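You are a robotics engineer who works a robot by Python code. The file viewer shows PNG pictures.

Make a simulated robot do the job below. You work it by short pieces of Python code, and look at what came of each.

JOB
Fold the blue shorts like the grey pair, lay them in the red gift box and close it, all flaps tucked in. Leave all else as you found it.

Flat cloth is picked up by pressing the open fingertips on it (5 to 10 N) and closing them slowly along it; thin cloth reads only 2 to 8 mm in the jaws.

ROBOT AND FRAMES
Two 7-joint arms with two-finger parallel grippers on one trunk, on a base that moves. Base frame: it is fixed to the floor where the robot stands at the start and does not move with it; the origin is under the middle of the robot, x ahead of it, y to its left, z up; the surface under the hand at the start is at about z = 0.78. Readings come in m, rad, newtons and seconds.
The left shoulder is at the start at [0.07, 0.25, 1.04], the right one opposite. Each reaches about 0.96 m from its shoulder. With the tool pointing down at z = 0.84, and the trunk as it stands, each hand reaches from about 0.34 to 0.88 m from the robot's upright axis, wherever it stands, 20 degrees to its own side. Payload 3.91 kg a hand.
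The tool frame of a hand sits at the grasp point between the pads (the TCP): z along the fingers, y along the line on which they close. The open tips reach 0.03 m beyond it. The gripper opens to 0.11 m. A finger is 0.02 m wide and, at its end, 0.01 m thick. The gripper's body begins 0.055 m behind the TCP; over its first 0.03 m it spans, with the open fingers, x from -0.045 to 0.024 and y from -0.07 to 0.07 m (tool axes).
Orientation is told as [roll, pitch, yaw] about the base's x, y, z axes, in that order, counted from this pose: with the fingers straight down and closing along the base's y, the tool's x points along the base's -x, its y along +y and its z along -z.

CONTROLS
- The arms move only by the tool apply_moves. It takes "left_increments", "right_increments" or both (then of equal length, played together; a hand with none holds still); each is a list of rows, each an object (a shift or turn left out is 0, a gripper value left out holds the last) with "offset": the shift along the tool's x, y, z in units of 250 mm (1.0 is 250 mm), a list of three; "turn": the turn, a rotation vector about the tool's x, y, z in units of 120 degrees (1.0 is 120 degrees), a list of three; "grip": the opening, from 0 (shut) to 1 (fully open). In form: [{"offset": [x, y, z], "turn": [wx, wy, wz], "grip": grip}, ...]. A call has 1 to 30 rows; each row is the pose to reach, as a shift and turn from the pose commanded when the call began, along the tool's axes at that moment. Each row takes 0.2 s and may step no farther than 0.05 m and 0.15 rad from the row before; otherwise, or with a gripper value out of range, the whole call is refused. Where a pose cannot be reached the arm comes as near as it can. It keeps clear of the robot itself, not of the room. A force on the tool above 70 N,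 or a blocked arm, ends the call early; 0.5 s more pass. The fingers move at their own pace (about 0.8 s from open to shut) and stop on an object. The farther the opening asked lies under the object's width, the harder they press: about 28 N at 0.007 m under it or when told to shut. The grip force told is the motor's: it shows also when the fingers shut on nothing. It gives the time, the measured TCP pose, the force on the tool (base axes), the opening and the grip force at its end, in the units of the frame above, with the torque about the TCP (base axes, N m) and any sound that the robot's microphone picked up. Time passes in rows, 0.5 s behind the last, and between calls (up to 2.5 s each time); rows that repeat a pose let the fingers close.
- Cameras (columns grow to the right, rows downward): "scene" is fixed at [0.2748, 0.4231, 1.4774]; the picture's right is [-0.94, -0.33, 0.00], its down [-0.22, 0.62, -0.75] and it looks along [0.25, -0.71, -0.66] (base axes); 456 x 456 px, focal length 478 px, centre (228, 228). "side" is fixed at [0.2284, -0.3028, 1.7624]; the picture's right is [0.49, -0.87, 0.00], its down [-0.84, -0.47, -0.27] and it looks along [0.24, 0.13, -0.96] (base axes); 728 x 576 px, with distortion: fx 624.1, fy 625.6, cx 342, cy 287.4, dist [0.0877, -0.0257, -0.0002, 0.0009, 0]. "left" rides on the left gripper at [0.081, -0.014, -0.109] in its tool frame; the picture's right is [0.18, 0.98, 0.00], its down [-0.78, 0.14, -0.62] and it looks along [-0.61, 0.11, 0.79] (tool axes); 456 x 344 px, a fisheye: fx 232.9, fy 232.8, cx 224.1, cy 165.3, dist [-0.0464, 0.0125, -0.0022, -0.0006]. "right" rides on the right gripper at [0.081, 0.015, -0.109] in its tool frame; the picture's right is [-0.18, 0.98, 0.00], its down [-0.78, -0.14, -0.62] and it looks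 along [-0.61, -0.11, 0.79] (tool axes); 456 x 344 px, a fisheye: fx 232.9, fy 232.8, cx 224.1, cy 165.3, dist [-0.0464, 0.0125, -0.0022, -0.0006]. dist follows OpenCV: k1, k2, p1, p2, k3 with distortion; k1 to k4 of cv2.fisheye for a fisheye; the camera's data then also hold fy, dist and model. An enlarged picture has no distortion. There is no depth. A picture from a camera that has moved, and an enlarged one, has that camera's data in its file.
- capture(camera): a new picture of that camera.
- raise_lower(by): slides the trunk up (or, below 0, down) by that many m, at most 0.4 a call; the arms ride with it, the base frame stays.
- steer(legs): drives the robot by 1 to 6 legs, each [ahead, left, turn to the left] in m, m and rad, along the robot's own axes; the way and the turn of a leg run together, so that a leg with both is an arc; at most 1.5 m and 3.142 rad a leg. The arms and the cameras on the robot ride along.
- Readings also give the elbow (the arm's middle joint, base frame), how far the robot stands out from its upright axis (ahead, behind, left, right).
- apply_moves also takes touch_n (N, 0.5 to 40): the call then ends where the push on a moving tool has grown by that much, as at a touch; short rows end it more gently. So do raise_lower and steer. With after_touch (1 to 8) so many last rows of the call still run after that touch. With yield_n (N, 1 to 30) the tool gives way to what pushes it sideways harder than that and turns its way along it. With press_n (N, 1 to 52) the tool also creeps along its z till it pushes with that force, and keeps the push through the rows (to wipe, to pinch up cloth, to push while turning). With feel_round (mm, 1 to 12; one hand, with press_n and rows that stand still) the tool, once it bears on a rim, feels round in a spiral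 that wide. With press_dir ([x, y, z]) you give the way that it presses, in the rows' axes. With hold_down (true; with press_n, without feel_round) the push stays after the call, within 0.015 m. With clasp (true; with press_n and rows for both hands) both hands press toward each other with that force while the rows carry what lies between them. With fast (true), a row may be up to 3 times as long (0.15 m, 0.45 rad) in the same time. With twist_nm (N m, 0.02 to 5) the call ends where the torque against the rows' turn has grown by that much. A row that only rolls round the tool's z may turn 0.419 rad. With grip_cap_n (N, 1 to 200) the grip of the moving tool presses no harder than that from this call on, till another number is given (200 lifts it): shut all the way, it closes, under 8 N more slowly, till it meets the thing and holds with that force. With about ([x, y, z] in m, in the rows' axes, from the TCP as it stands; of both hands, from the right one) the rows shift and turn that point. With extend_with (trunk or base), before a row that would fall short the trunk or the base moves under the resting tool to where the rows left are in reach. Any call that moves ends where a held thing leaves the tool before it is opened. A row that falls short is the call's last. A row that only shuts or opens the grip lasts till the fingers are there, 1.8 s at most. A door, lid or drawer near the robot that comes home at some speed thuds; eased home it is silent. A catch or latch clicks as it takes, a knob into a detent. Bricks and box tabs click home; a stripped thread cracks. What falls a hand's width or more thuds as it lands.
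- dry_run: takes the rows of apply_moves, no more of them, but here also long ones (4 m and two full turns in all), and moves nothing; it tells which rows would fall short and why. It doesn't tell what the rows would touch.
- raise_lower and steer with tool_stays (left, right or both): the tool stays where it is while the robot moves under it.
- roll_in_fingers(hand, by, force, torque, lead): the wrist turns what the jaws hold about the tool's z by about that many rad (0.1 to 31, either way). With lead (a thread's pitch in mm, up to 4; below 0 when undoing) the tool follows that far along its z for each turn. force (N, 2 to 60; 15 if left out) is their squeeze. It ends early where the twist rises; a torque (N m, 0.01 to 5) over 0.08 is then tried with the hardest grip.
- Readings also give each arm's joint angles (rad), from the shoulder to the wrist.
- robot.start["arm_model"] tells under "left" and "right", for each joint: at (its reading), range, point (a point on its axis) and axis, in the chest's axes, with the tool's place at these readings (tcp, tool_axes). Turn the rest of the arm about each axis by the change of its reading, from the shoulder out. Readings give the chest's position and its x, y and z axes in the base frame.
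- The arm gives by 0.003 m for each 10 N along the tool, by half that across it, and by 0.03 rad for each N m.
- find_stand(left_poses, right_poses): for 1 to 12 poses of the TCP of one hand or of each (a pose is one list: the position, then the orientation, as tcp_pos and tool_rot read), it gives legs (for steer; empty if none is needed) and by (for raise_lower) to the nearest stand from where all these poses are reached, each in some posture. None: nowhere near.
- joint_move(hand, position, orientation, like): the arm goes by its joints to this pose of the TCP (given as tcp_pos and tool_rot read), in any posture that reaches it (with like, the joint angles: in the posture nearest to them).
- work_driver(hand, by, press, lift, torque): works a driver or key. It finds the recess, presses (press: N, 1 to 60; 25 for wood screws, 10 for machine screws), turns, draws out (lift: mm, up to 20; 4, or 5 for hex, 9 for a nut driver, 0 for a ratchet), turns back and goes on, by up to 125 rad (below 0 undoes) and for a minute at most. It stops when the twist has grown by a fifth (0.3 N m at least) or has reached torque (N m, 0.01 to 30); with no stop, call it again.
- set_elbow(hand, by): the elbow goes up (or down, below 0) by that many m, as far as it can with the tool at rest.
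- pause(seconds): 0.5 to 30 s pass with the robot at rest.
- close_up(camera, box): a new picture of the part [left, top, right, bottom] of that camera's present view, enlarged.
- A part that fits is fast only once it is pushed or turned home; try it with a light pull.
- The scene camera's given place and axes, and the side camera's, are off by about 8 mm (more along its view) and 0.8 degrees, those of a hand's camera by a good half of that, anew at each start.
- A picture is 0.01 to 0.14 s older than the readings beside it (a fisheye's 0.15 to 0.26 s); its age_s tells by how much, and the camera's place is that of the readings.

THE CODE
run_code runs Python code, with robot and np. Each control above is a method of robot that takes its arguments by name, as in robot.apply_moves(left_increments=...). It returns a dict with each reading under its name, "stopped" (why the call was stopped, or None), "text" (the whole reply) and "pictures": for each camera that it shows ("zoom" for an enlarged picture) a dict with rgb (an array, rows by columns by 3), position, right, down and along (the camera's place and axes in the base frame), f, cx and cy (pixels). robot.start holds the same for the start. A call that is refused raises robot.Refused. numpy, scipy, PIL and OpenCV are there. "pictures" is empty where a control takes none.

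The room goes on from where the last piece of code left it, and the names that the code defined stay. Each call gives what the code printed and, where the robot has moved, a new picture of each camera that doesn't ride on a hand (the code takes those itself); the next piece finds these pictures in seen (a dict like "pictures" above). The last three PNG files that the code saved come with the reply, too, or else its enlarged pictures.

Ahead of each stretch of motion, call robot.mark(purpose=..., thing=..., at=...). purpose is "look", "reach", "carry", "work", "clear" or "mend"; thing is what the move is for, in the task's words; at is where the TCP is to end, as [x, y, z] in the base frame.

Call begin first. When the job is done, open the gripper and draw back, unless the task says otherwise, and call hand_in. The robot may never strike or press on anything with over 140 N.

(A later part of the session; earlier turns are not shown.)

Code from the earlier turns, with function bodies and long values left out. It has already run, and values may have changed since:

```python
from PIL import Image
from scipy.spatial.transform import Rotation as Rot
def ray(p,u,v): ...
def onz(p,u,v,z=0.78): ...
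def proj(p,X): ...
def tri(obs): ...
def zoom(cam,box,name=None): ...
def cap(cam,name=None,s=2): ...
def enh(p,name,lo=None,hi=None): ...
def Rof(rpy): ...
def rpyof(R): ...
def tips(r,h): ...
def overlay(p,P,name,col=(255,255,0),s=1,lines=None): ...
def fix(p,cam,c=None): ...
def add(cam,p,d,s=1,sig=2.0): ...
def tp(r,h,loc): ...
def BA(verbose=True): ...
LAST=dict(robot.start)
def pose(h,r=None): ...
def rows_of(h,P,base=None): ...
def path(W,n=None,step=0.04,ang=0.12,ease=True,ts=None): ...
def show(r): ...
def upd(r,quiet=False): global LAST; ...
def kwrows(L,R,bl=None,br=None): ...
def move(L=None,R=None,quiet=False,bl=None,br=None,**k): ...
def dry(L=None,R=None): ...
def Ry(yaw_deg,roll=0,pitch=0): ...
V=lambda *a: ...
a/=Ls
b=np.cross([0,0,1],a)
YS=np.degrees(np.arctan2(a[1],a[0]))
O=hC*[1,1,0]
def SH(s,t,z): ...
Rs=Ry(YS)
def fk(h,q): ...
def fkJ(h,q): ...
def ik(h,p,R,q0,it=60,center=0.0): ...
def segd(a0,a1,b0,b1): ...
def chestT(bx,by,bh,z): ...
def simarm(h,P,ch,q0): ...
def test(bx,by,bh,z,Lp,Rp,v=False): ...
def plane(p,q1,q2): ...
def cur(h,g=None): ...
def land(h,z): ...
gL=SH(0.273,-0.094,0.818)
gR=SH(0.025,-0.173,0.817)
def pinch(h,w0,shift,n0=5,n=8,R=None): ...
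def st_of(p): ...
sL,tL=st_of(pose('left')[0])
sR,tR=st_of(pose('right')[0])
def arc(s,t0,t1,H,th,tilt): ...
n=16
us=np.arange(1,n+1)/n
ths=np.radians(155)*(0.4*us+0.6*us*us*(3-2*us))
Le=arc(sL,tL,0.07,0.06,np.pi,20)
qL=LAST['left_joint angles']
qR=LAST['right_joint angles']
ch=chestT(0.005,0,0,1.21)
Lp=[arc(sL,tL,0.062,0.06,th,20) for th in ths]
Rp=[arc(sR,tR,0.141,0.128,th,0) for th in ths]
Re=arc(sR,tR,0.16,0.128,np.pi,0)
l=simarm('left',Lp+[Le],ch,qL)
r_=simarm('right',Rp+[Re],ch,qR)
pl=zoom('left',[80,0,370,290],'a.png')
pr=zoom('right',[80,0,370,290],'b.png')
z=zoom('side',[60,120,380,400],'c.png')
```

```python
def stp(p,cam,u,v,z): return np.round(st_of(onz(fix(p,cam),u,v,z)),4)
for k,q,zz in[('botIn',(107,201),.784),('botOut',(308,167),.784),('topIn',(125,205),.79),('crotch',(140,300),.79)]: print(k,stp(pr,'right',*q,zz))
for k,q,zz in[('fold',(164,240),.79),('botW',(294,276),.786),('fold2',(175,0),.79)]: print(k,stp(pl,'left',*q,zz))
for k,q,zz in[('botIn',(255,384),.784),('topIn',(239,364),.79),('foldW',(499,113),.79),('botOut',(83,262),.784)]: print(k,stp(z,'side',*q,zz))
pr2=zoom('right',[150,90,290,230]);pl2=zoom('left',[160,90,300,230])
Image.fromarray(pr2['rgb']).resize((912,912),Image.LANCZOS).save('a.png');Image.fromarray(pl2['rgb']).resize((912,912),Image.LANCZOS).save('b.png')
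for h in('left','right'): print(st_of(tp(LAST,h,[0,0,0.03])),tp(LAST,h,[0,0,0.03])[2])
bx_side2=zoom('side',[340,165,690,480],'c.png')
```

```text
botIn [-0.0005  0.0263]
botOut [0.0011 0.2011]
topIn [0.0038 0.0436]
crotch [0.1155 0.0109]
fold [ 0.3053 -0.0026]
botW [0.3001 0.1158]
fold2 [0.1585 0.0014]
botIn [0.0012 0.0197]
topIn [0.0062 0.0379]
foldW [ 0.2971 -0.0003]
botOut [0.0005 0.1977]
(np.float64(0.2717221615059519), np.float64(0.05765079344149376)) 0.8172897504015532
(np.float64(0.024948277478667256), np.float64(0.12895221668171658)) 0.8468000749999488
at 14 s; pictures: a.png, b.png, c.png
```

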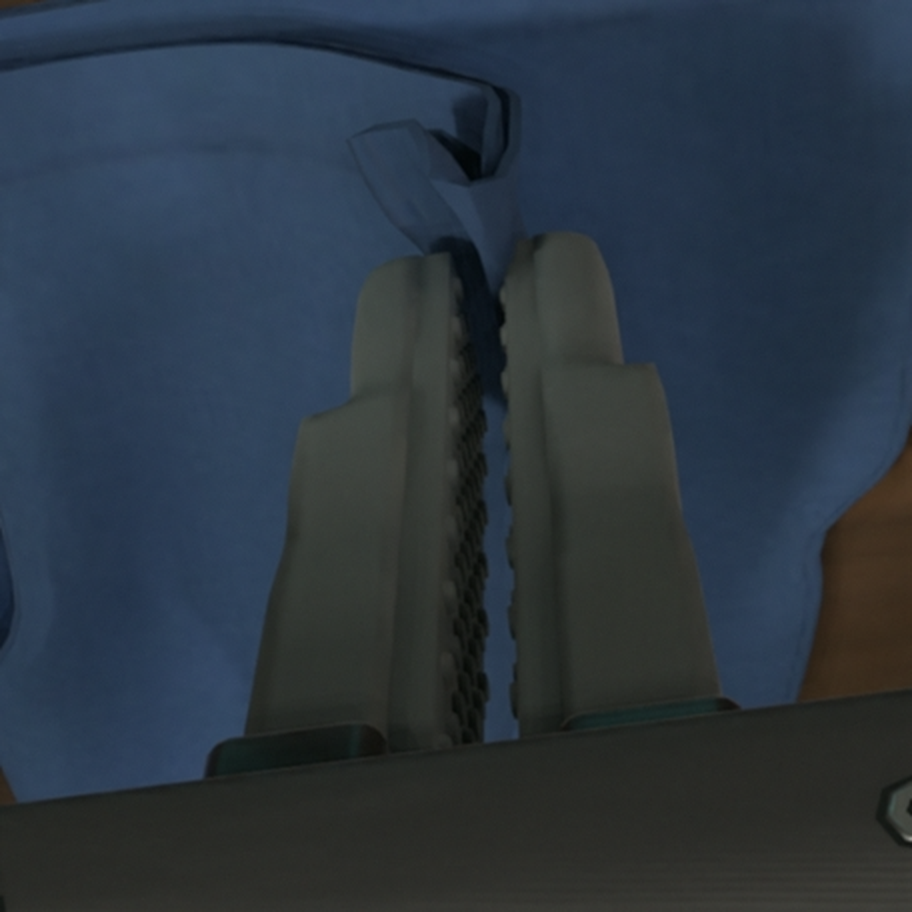

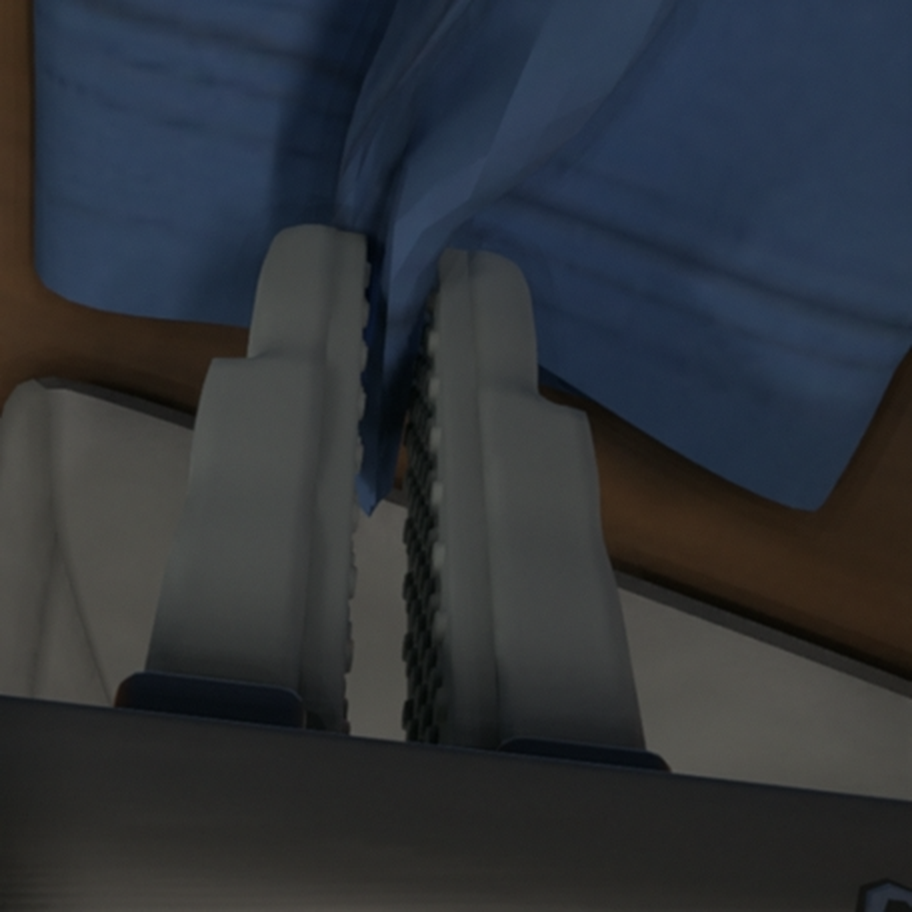

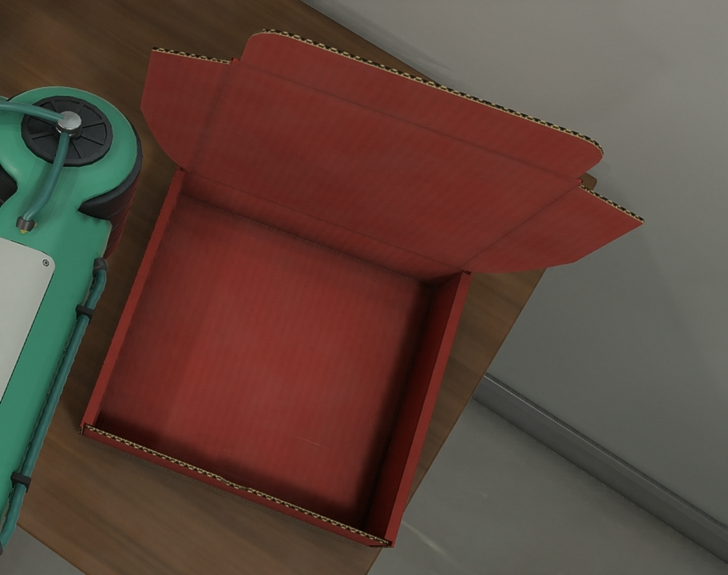

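```python
def tipP(s,t,z,R,g): return (SH(s,t,z)-R[:,2]*0.03,R,g)
RLt=Ry(YS,roll=-20)
Lp=path([cur('left',0),tipP(0.271,0.066,0.802,RLt,0)],n=4)
Rp=path([cur('right',0),tipP(0.025,0.143,0.82,Rs,0),tipP(0.025,0.148,0.80,Rs,0)],n=4)
robot.mark(purpose='work',thing='blue shorts',at=[float(x) for x in Rp[-1][0]])
Lo=[tipP(0.271,0.066+0.016*k,0.802+0.006*k,RLt,0.008+0.026*k) for k in(0.33,0.66,1)]
Ro=[tipP(0.025,0.148+0.016*k,0.80+0.001*k,Rs,0.008+0.026*k) for k in(0.33,0.66,1)]
r=move(Lp+Lo,Rp+Ro)
pl=zoom('left',[110,30,340,260],'a.png');pr=zoom('right',[110,30,340,260],'b.png')
z=zoom('side',[60,120,380,400],'c.png')
```

```text
left p [0.5948, 0.0993, 0.8353] rot [-0.348, -0.004, -0.095] F [-0.7, -0.4, 0.4] T [0.02, -0.01, 0.0] w 0.0342 0.2 elb [0.3567, 0.4477, 1.0098] q [0.941, 0.557, -1.166, 1.595, 1.281, -1.356, 0.799]
right p [0.3563, 0.1973, 0.8288] rot [0.005, 0.008, -0.103] F [0.4, 0.2, 0.3] T [0.01, 0.01, 0.0] w 0.0345 0.1 elb [0.4214, -0.1689, 1.0357] q [1.114, -0.152, -1.684, 1.623, -2.023, 1.552, -1.234]
  > left joints allow a turn about the tool's z of: [3.84, -2.269]
  > right joints allow a turn about the tool's z of: [3.142, -1.745]
t 16.8 base [0.0024, -0.0026, -0.001] chest [0.0044, 0.0021, 1.2093]
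at 17 s; pictures: scene, side, a.png, b.png, c.png
```

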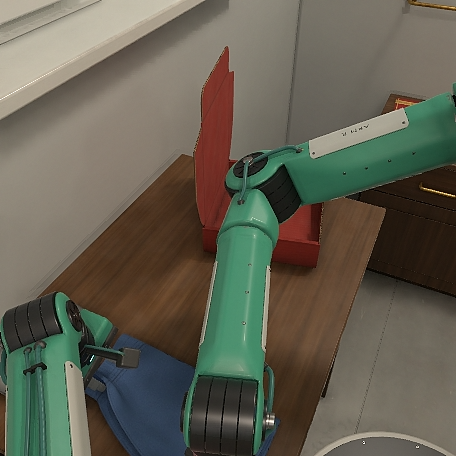

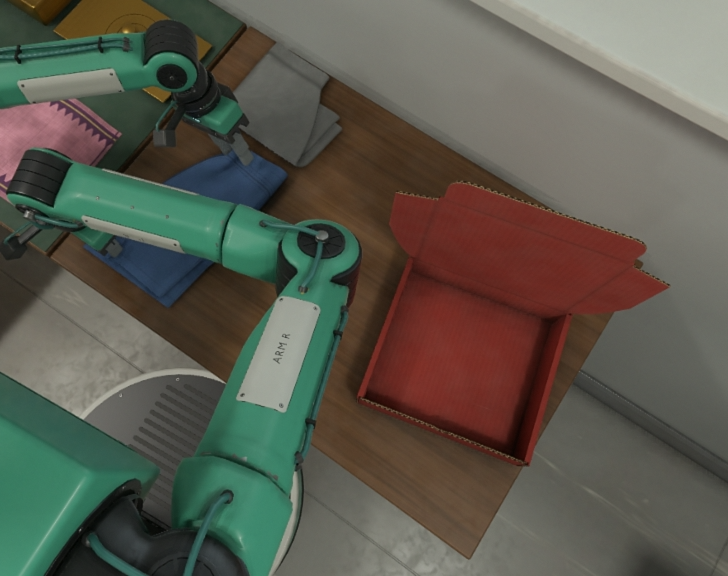

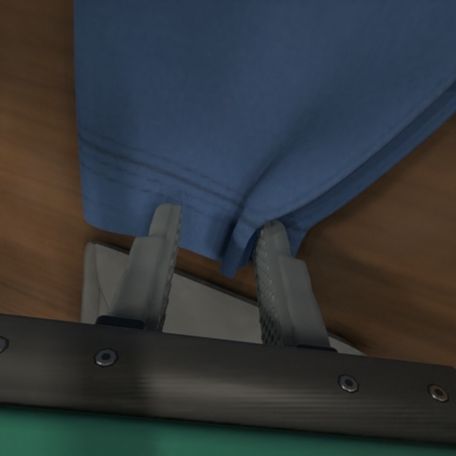

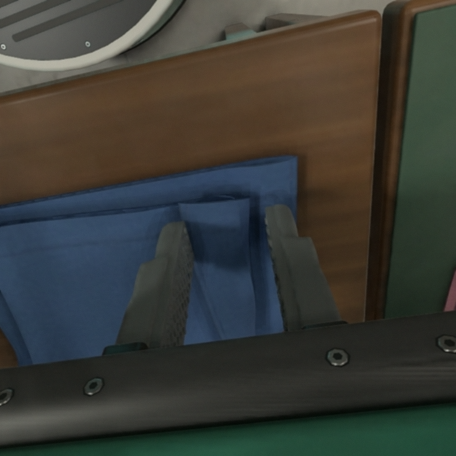

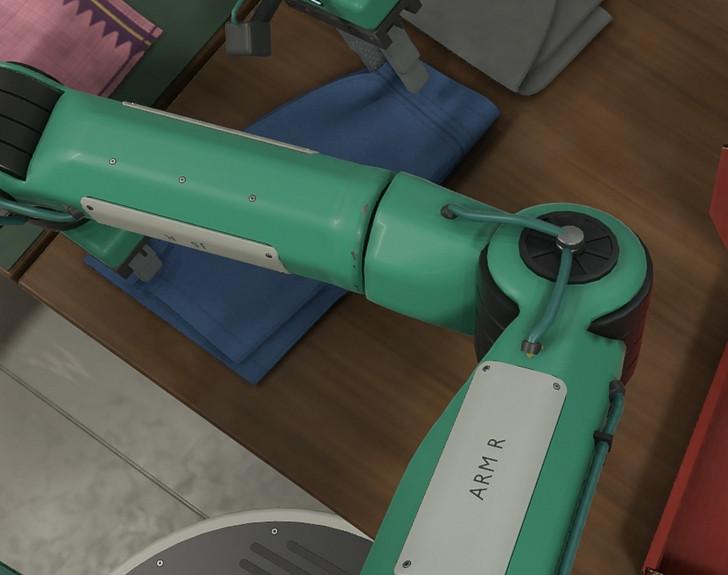

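```python
pr2=zoom('right',[170,110,290,230]);pl2=zoom('left',[170,110,290,230])
def big(p,name,s=2,gain=1.5):
    Image.fromarray(np.clip(p['rgb']*float(gain),0,255).astype(np.uint8)).resize((p['rgb'].shape[1]*s,p['rgb'].shape[0]*s),Image.LANCZOS).save(name)
big(pr2,'a.png');big(pl2,'b.png')
z=zoom('side',[75,200,185,310]);big(z,'c.png',1,1.8)
for k,q,zz in[('botOut',(297,156),.784),('tailEdge',(178,204),.795),('tailFold',(249,199),.793)]: print(k,stp(pr,'right',*q,zz))
```

```text
botOut [0.0017 0.1999]
tailEdge [0.0091 0.1456]
tailFold [0.0135 0.1766]
at 17 s; pictures: a.png, b.png, c.png
```

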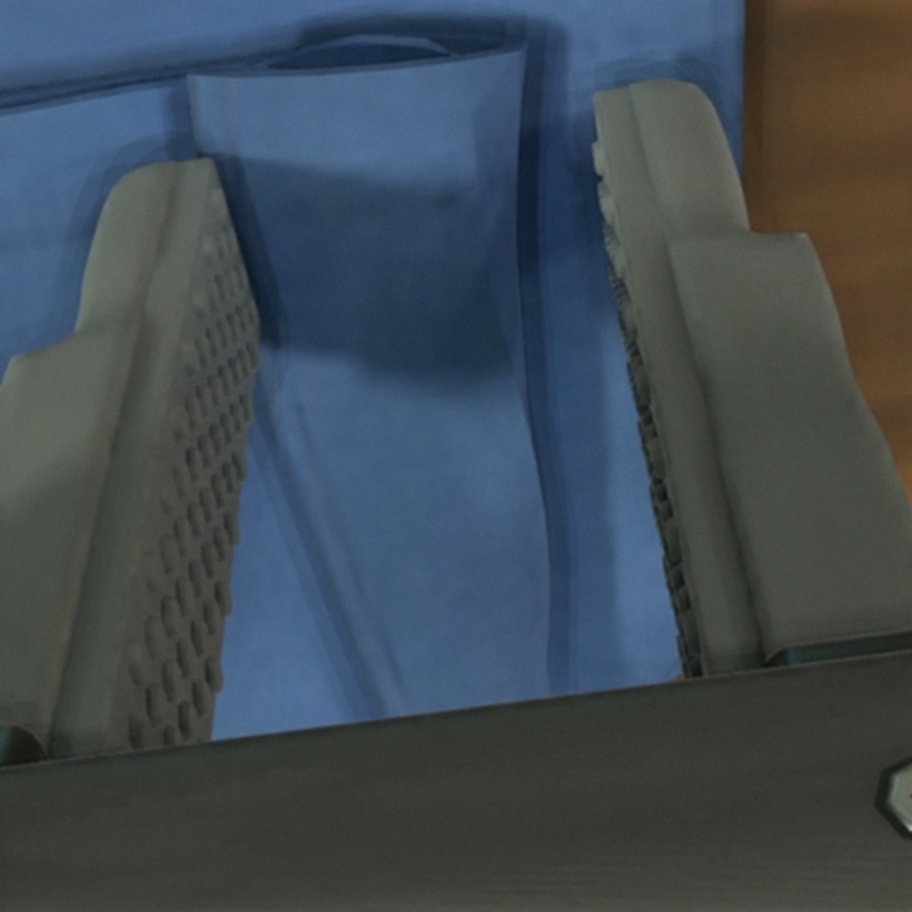

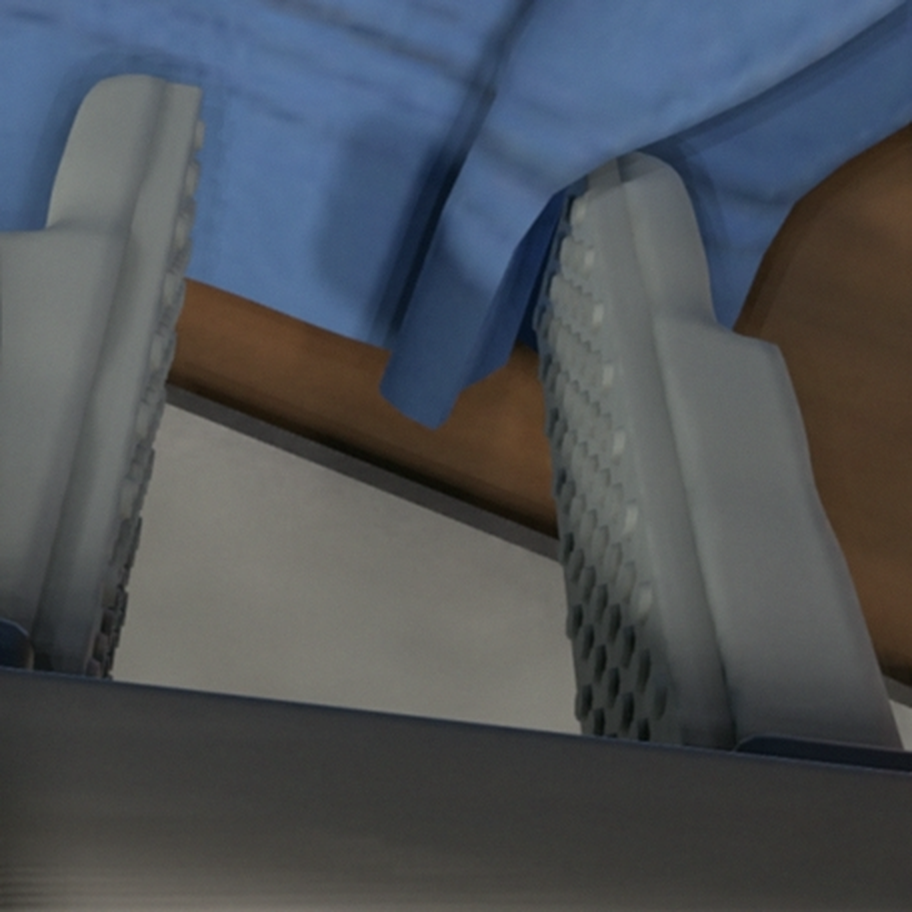

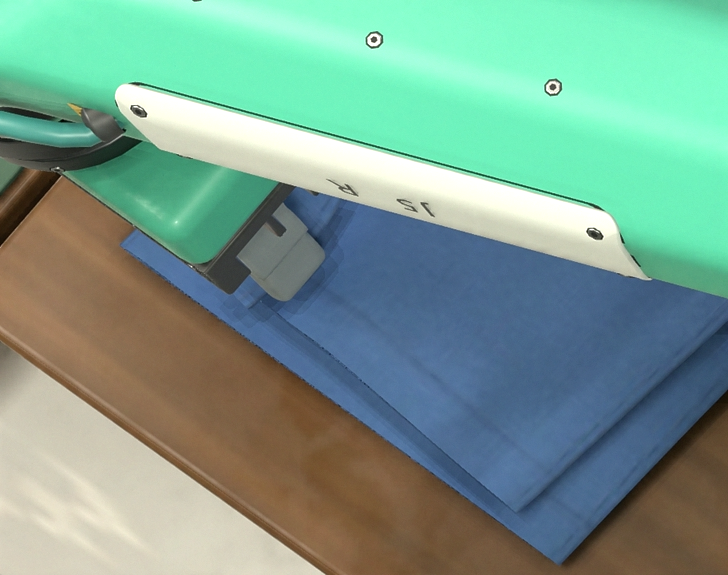

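```python
RRp=Ry(YS,pitch=-8,roll=4);print(RRp[:,2])
Rp=[tipP(0.025,0.160,0.7975,Rs,0.034),tipP(0.025,0.161,0.7945,Rs,0.034)]+path([tipP(0.025,0.161,0.7945,Rs,0.034),tipP(0.025,0.185,0.796,Ry(YS,pitch=-3,roll=1),0.034),tipP(0.025,0.215,0.803,Ry(YS,pitch=-6,roll=3),0.034),tipP(0.025,0.232,0.825,RRp,0.034)],n=8,ease=False)
Lp=path([cur('left',0.034),tipP(0.271,0.10,0.804,RLt,0.034),tipP(0.271,0.135,0.804,RLt,0.034),tipP(0.271,0.16,0.83,RLt,0.034)],n=10,ease=False)
d=dry(Lp,Rp)
qL=LAST['left_joint angles'];qR=LAST['right_joint angles']
l=simarm('left',Lp,ch,qL);r_=simarm('right',Rp,ch,qR)
ds=[round(float(min(segd(A_[2][i],A_[2][i+1],B_[2][j],B_[2][j+1]) for i in range(3) for j in range(3))),3) for A_,B_ in zip(l,r_)];print(ds)
if 'every row' in d['text'] and min(ds)>0.145:
    robot.mark(purpose='work',thing='blue shorts',at=[float(x) for x in Rp[-1][0]])
    r=move(Lp,Rp)
    pl=zoom('left',[60,30,340,310],'a.png');pr=zoom('right',[60,30,340,310],'b.png')
    z=zoom('side',[60,120,380,400],'c.png')
```

```text
[ 0.1452  0.0554 -0.9879]
every row is in reach
[0.17, 0.173, 0.175, 0.176, 0.176, 0.175, 0.175, 0.175, 0.176, 0.177]
left p [0.602, 0.1797, 0.8583] rot [-0.351, -0.006, -0.105] F [0.0, -0.7, 0.7] T [-0.03, 0.03, 0.01] w 0.0342 0.0 elb [0.3316, 0.4928, 1.0273] q [0.942, 0.7, -1.101, 1.62, 1.372, -1.395, 0.672]
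right p [0.3598, 0.2622, 0.8559] rot [0.066, -0.144, -0.103] F [-0.4, 0.2, 0.3] T [-0.02, -0.04, -0.03] w 0.0345 0.0 elb [0.414, -0.1116, 1.0545] q [1.159, -0.307, -1.695, 1.522, -2.126, 1.552, -1.183]
  > left joints allow a turn about the tool's z of: [3.665, -2.443]
  > right joints allow a turn about the tool's z of: [1.745, -1.92]
t 19.2 base [0.0024, -0.0026, -0.001] chest [0.0046, 0.0026, 1.2087]
at 19 s; pictures: scene, side, a.png, b.png, c.png
```

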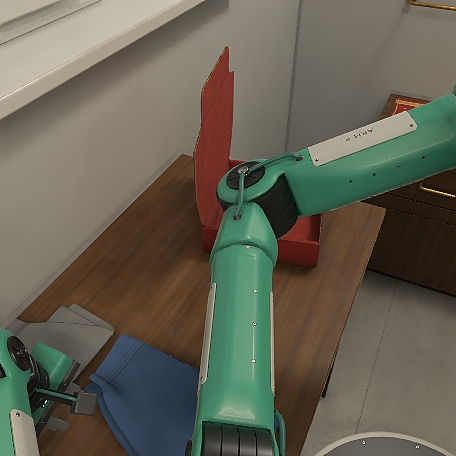

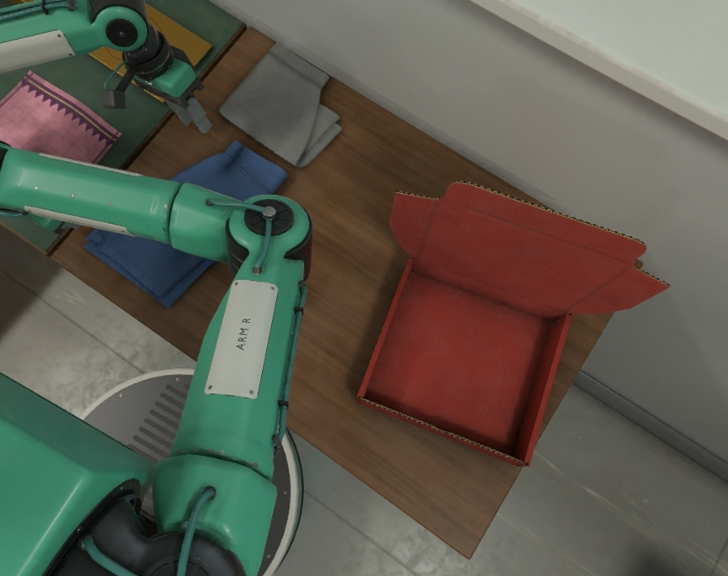

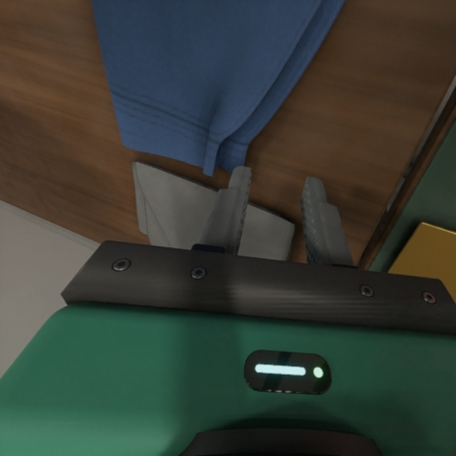

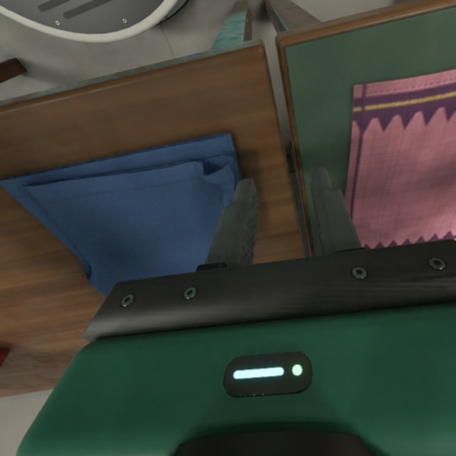

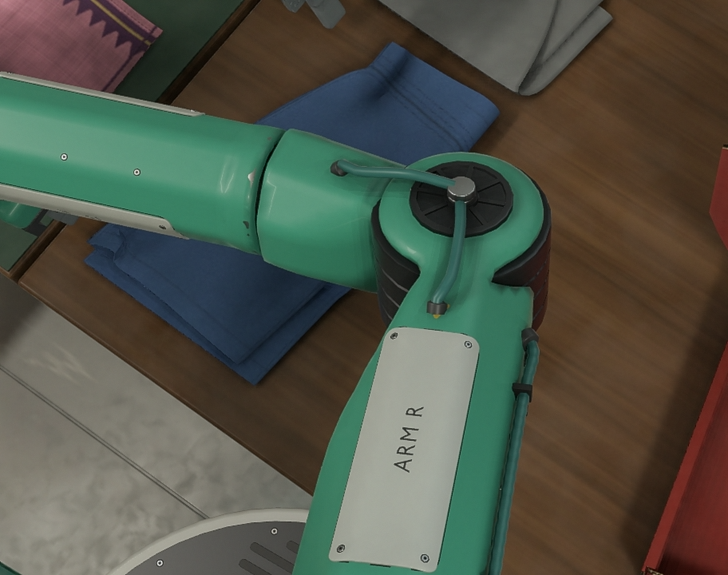

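```python
pr2=zoom('right',[150,90,240,180]);pl2=zoom('left',[140,70,230,160])
big(pr2,'a.png');big(pl2,'b.png')
z=zoom('scene',[70,325,150,405]);big(z,'c.png',2,1.5)
```

```text
at 19 s; pictures: a.png, b.png, c.png
```

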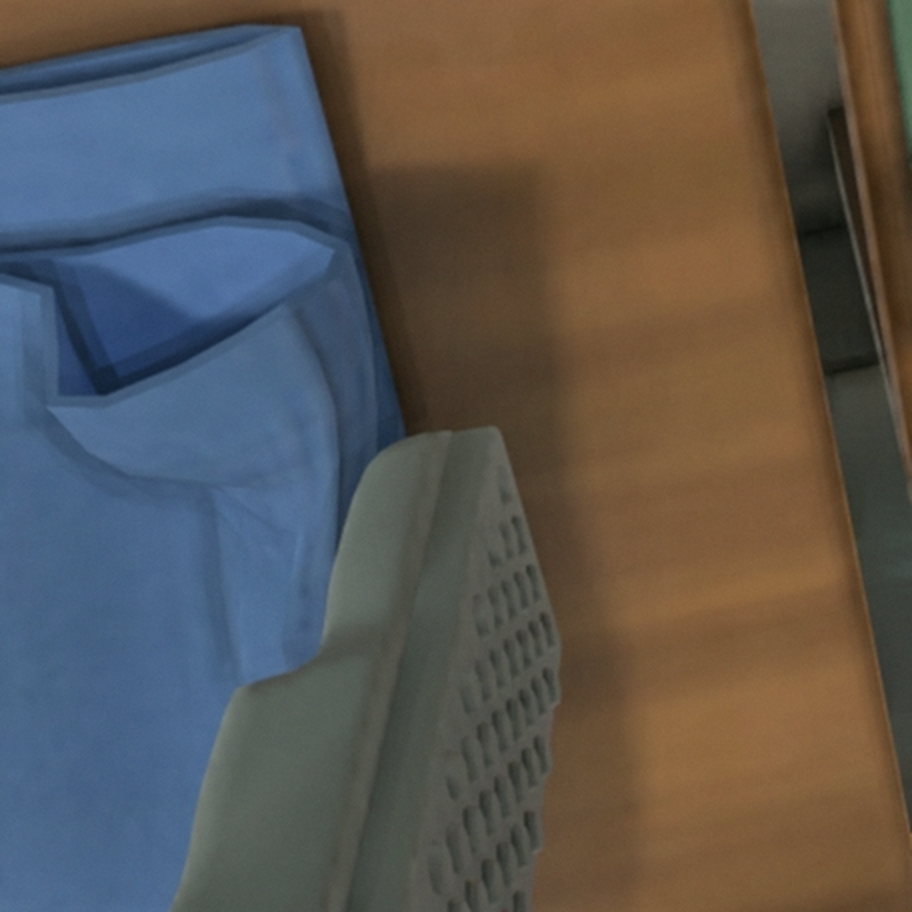

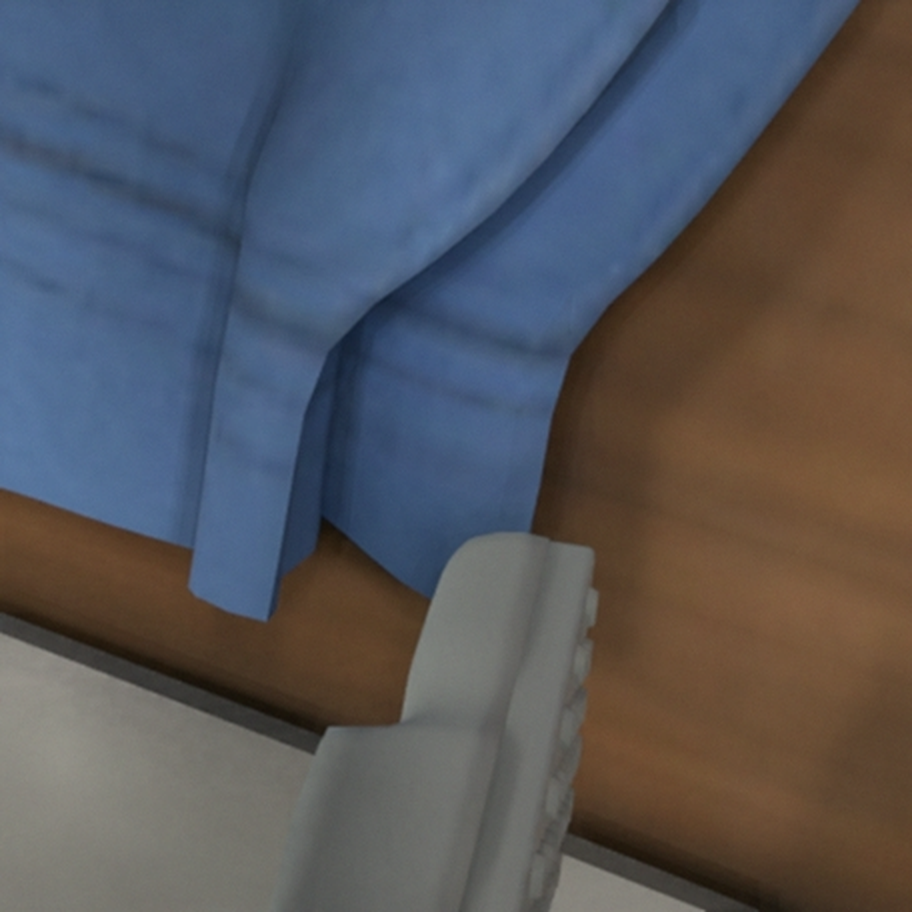

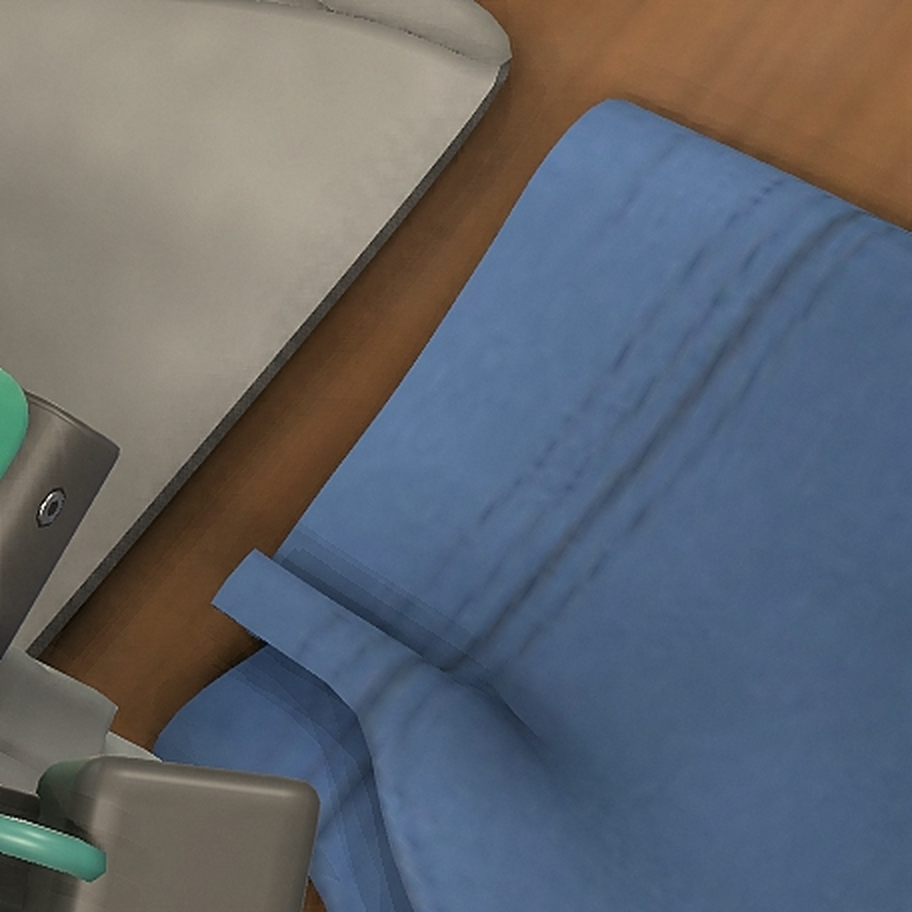

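```python
def RT(yaw,phi,ax=None):
    ax=b if ax is None else ax
    return Rot.from_rotvec(np.radians(phi)*ax).as_matrix()@Ry(yaw)
def arc2(t,s0,s1,H,th,tilt,yaw,zend=0.012):
    c=(s0+s1)/2;r_=(s0-s1)/2;u=th/np.pi
    R=RT(yaw,-tilt*u*u*(3-2*u))
    return (SH(c+r_*np.cos(th),t,0.787+H*np.sin(th)+zend*u)-R[:,2]*0.03,R,0)
qL=LAST['left_joint angles'];qR=LAST['right_joint angles']
for yaw in(YS-90,YS+90):
  for tilt in (25,45):
    P=path([cur('left'),(SH(0.27,0.06,0.86),Ry(yaw),0.04)],n=14)+[arc2(0.06,0.26,-0.01,0.12,th,tilt,yaw) for th in np.linspace(0,np.pi,9)]
    l=simarm('left',P,ch,qL);print(yaw,tilt,'err',max(x[1] for x in l))
    for x in l[14::4]: print('  ',x[0].round(2),x[2][1].round(2),x[2][2].round(2))
    print(robot.dry_run(**kwrows(P,[(V(0.42,-0.17,0.93),Ry(YS+90),None)]))['text'])
```

```text
-95.78610955814395 25 err 0.0034428497472649105
   [ 1.1   0.42 -1.45  1.55  1.15 -1.49 -0.54] [0.41 0.4  1.04] [0.58 0.07 1.01]
   [ 1.18  0.59 -1.42  2.23  1.05 -1.69 -0.1 ] [0.39 0.46 1.08] [0.4  0.09 1.13]
   [ 0.93  0.58 -1.89  2.46  0.31 -1.72  0.24] [0.34 0.46 1.  ] [0.22 0.11 1.  ]
left hand would fall short: row 22 (row 22: joint 4 at its end (1 is at the shoulder); short by 0.024 m and 0.035 rad; another posture of the arm reaches the last pose; with extend_with the robot looks for a place from which the rows are in reach)
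right hand would fall short: row 1, 2, 3, 4, 5, 6, 7, 8, 9, 10, 11, 12, 13, 14, 15, 16, 17, 18, 19, 20, 21, 22, 23 (row 1: joint 3, 7 at its end (1 is at the shoulder); short by 0.011 m and 0.035 rad; another posture of the arm reaches the last pose; with extend_with the robot looks for a place from which the rows are in reach)
-95.78610955814395 45 err 0.01921111330165787
   [ 1.1   0.42 -1.45  1.55  1.15 -1.49 -0.54] [0.41 0.4  1.04] [0.58 0.07 1.01]
   [ 1.17  0.6  -1.48  2.32  0.84 -1.69 -0.03] [0.39 0.46 1.08] [0.36 0.09 1.12]
   [ 1.09  0.37 -2.33  2.44 -0.06 -1.9   0.6 ] [0.4  0.38 1.03] [0.16 0.11 0.95]
left hand would fall short: row 21, 22, 23 (row 21: joint 4 at its end (1 is at the shoulder); short by 0.042 m and 0.105 rad; another posture of the arm reaches the last pose; with extend_with the robot looks for a place from which the rows are in reach)
right hand would fall short: row 1, 2, 3, 4, 5, 6, 7, 8, 9, 10, 11, 12, 13, 14, 15, 16, 17, 18, 19, 20, 21, 22, 23 (row 1: joint 3, 7 at its end (1 is at the shoulder); short by 0.011 m and 0.035 rad; another posture of the arm reaches the last pose; with extend_with the robot looks for a place from which the rows are in reach)
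84.21389044185605 25 err 0.003407253007882008
   [ 0.89  0.36 -1.15  1.55  0.94 -1.68  2.49] [0.37 0.38 0.98] [0.58 0.07 1.01]
   [ 0.89  0.51 -1.12  2.23  0.9  -1.92  2.88] [0.35 0.43 0.99] [0.4  0.09 1.13]
   [ 0.5   0.62 -1.47  2.46  0.14 -1.8   3.  ] [0.24 0.47 0.92] [0.22 0.11 1.  ]
left hand would fall short: row 22 (row 22: joint 4, 7 at its end (1 is at the shoulder); short by 0.024 m and 0.035 rad; another posture of the arm reaches the last pose; with extend_with the robot looks for a place from which the rows are in reach)
right hand would fall short: row 1, 2, 3, 4, 5, 6, 7, 8, 9, 10, 11, 12, 13, 14, 15, 16, 17, 18, 19, 20, 21, 22, 23 (row 1: joint 3, 7 at its end (1 is at the shoulder); short by 0.011 m and 0.035 rad; another posture of the arm reaches the last pose; with extend_with the robot looks for a place from which the rows are in reach)
84.21389044185605 45 err 0.019177616908275096
   [ 0.89  0.36 -1.15  1.55  0.94 -1.68  2.49] [0.37 0.38 0.98] [0.58 0.07 1.01]
   [ 0.87  0.54 -1.19  2.32  0.7  -1.88  2.91] [0.35 0.44 0.99] [0.36 0.09 1.12]
   [ 0.36  0.65 -1.61  2.44 -0.45 -1.71  3.  ] [0.19 0.48 0.9 ] [0.16 0.11 0.95]
left hand would fall short: row 21, 22, 23 (row 21: joint 4, 7 at its end (1 is at the shoulder); short by 0.042 m and 0.105 rad; another posture of the arm reaches the last pose; with extend_with the robot looks for a place from which the rows are in reach)
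right hand would fall short: row 1, 2, 3, 4, 5, 6, 7, 8, 9, 10, 11, 12, 13, 14, 15, 16, 17, 18, 19, 20, 21, 22, 23 (row 1: joint 3, 7 at its end (1 is at the shoulder); short by 0.011 m and 0.035 rad; another posture of the arm reaches the last pose; with extend_with the robot looks for a place from which the rows are in reach)
at 19 s; pictures: scene, side
```

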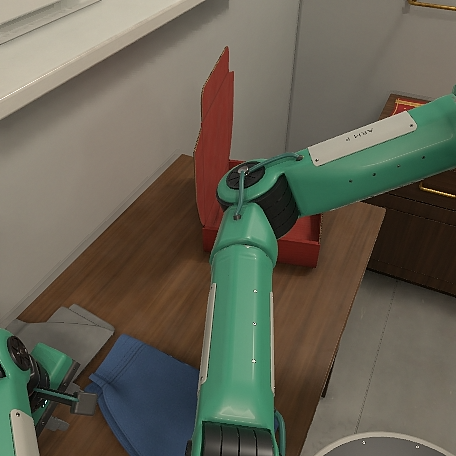

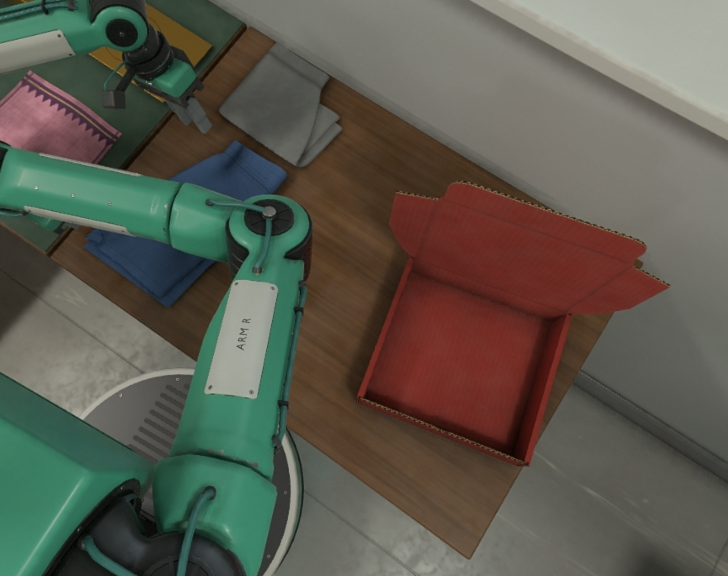

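```python
YL=YS-90
Rp=path([cur('right',0.034),(V(0.37,0.12,0.92),Ry(-5),0.03),(V(0.38,-0.2,0.95),Ry(-10),0.03),(V(0.42,-0.45,0.97),Ry(-20),0.03)],n=22)
Lp=path([cur('left',0.034),(SH(0.275,0.11,0.875),Ry(YS-50,roll=-8),0.04),(SH(0.274,0.058,0.865),Ry(YL),0.046)],n=22)
d=dry(Lp,Rp)
l=simarm('left',Lp,ch,qL);r_=simarm('right',Rp,ch,qR)
ds=[round(float(min(segd(A_[2][i],A_[2][i+1],B_[2][j],B_[2][j+1]) for i in range(3) for j in range(3))),3) for A_,B_ in zip(l,r_)];print(ds);print([x[2][1].round(2) for x in r_[::4]])
if 'every row' in d['text'] and min(ds)>0.15:
    robot.mark(purpose='reach',thing='blue shorts',at=[float(x) for x in Lp[-1][0]])
    r=move(Lp,Rp)
    z=zoom('side',[60,120,380,400],'c.png');pl=zoom('left',[60,0,380,320],'a.png')
```

```text
every row is in reach
[0.183, 0.192, 0.201, 0.213, 0.226, 0.24, 0.247, 0.258, 0.274, 0.293, 0.316, 0.34, 0.366, 0.392, 0.416, 0.44, 0.462, 0.483, 0.5, 0.5, 0.5, 0.5]
[array([ 0.42, -0.12,  1.06]), array([ 0.45, -0.22,  1.07]), array([ 0.43, -0.37,  1.09]), array([ 0.33, -0.54,  1.12]), array([ 0.19, -0.63,  1.18]), array([ 0.12, -0.65,  1.2 ])]
left p [0.5957, 0.0649, 0.8655] rot [-0.004, -0.001, -1.668] F [-0.4, 0.3, 0.1] T [0.0, -0.02, 0.05] w 0.0461 0.1 elb [0.4159, 0.3926, 1.0689] q [1.173, 0.414, -1.415, 1.567, 1.21, -1.557, -0.541]
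right p [0.4193, -0.4491, 0.9681] rot [0.004, -0.003, -0.348] F [-0.5, 1.5, -0.4] T [0.0, 0.02, 0.02] w 0.0305 0.0 elb [0.1039, -0.6504, 1.1986] q [1.192, 1.529, -1.332, 2.154, -1.665, 1.456, -2.164]
  > left joints allow a turn about the tool's z of: [2.443, -3.84]
  > right joints allow a turn about the tool's z of: [5.061, -0.698]
t 24.9 base [0.0024, -0.0026, -0.001] chest [0.0043, -0.0017, 1.2105]
at 25 s; pictures: scene, side, c.png, a.png
```

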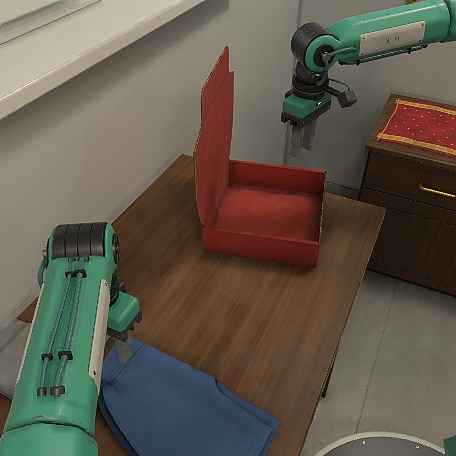

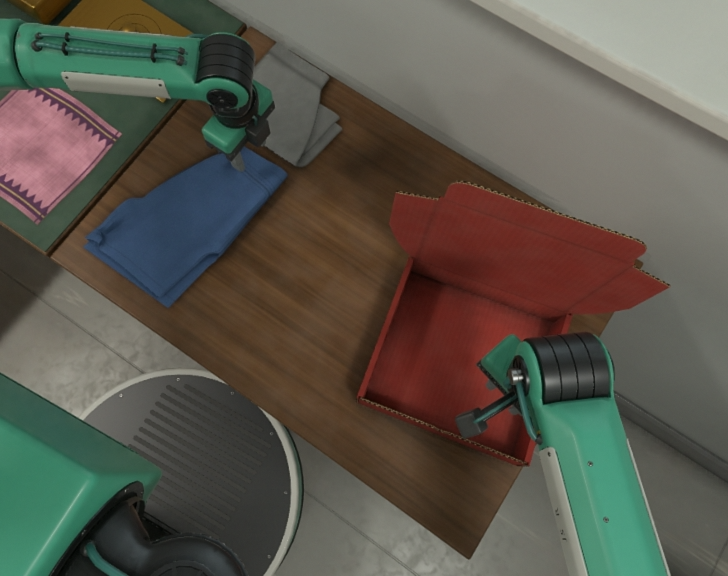

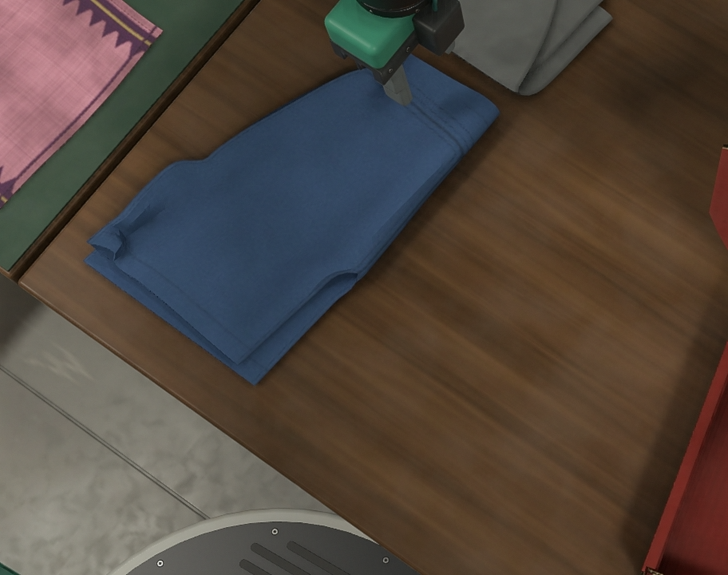

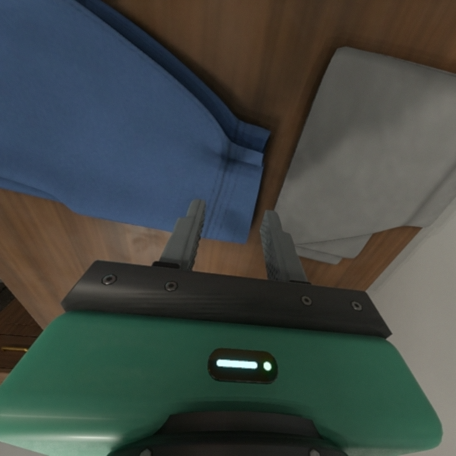

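```python
bx_r2=zoom('right',[100,0,456,300],'b.png'); bx_r2f=cap('right')
bx_sc3=zoom('scene',[190,145,335,275]); bx_sc4=zoom('scene',[160,40,280,160]);bx_sc5=zoom('scene',[160,130,270,240])
gl=zoom('left',[240,20,420,230])
robot.mark(purpose='reach',thing='blue shorts',at=[float(x) for x in pose('left')[0]])
r=upd(robot.steer(legs=[[-0.095,-0.26,0.0]],tool_stays='left'))
pl=zoom('left',[130,60,320,250],'a.png')
```

```text
left p [0.5941, 0.0638, 0.8646] rot [-0.005, 0.001, -1.672] F [-0.3, 0.8, 0.6] T [0.03, 0.0, 0.05] w 0.0461 0.0 elb [0.2698, 0.24, 1.1025] q [1.201, 0.723, -1.353, 1.286, 1.316, -1.466, -1.122]
right p [0.3211, -0.7105, 0.9685] rot [0.005, -0.004, -0.349] F [-0.7, 0.4, 0.6] T [-0.02, 0.0, 0.0] w 0.0305 0.0 elb [0.009, -0.9075, 1.2012] q [1.192, 1.531, -1.332, 2.155, -1.663, 1.456, -2.166]
t 30.9 base [-0.0953, -0.2605, 0.001] chest [-0.0914, -0.2619, 1.2108]
at 31 s; pictures: scene, side, b.png, a.png
```

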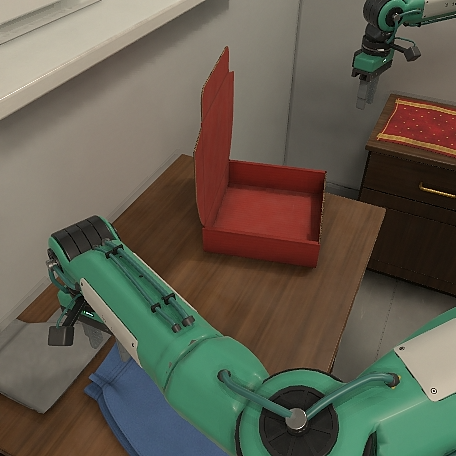

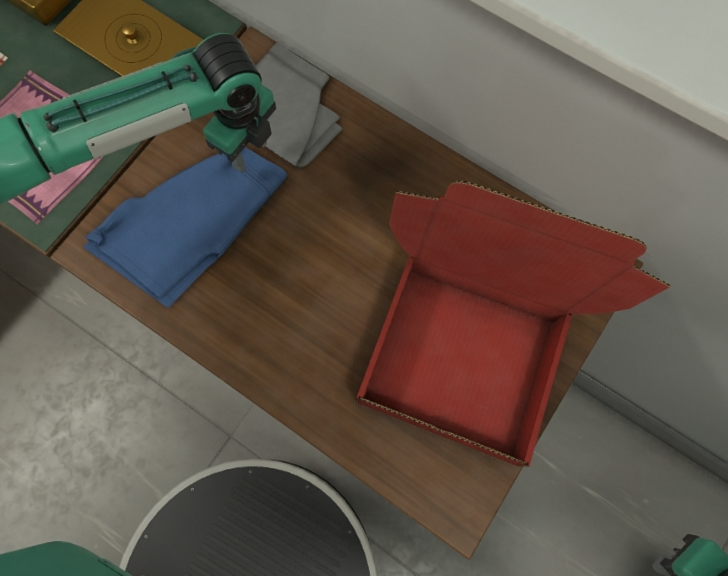

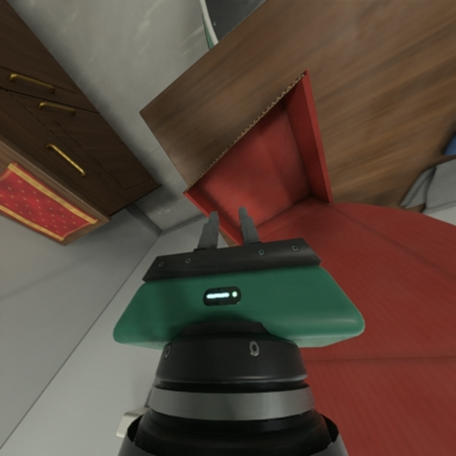

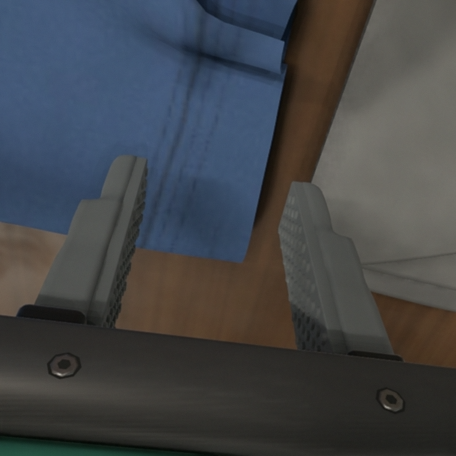

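```python
pf=fix(pl,'left')
for k,q,zz in[('foldW',(245,262),.792),('edge',(268,165),.794),('ridgeBase',(282,80),.795)]: print(k,stp(pl,'left',*q,zz))
def tipsAt(p,R,w): return np.array([p+R@np.array([sx*0.01,sy*(w/2+t),0.03]) for sy in(-1,1) for t in (0,0.01) for sx in(-1,1)])
g2=SH(0.268,0.056,0.822)
overlay(pf,tipsAt(g2,Ry(YL),0.046),'a.png',s=2)
print(st_of(pose('left')[0]))
P=[(g2,Ry(YL),0.04)]+[arc2(0.056,0.26,-0.015,0.12,th,50,YL) for th in np.linspace(0,np.pi,12)]
d=dry(P)
ch=chestT(-0.0914,-0.2619,0.001,1.2108);qL=LAST['left_joint angles'];qR=LAST['right_joint angles']
for x in simarm('left',P,ch,qL)[::3]: print(x[0].round(2),round(x[1],3),x[2][1].round(2),x[2][2].round(2))
for k,q,zz in[('botIn',(255,384),.784),('topIn',(239,364),.79),('foldW',(499,113),.792),('botOut',(84,262),.784),('topOut',(87,242),.79),('crotch',(357,275),.79),('notch',(207,158),.79)]: print(k,stp(z,'side',*q,zz))
```

```text
foldW [ 0.2962 -0.0062]
edge [0.2948 0.0477]
ridgeBase [0.2917 0.0829]
(np.float64(0.2745408477048448), np.float64(0.05510116136694682))
every row is in reach
[ 1.14  0.7  -1.37  1.24  1.29 -1.39 -1.14] 0.0 [0.27 0.23 1.08] [0.59 0.07 1.01]
[ 1.18  0.84 -1.34  1.51  1.28 -1.42 -1.02] 0.0 [0.23 0.28 1.11] [0.54 0.07 1.07]
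[ 1.11  1.19 -1.3   2.07  1.08 -1.24 -0.76] 0.0 [0.13 0.35 1.14] [0.38 0.09 1.12]
[ 0.82  1.51 -1.41  2.43  0.35 -0.89 -0.3 ] 0.0 [0.01 0.39 1.18] [0.21 0.1  1.05]
[ 0.57  1.45 -1.6   2.34 -0.44 -0.85  0.21] 0.0 [0.01 0.38 1.15] [0.14 0.11 0.94]
botIn [0.0012 0.0197]
topIn [0.0062 0.0379]
foldW [ 0.2963 -0.001 ]
botOut [0.0009 0.197 ]
topOut [0.0149 0.2031]
crotch [0.1172 0.008 ]
notch [0.1267 0.1717]
at 31 s; pictures: scene, side, a.png
```

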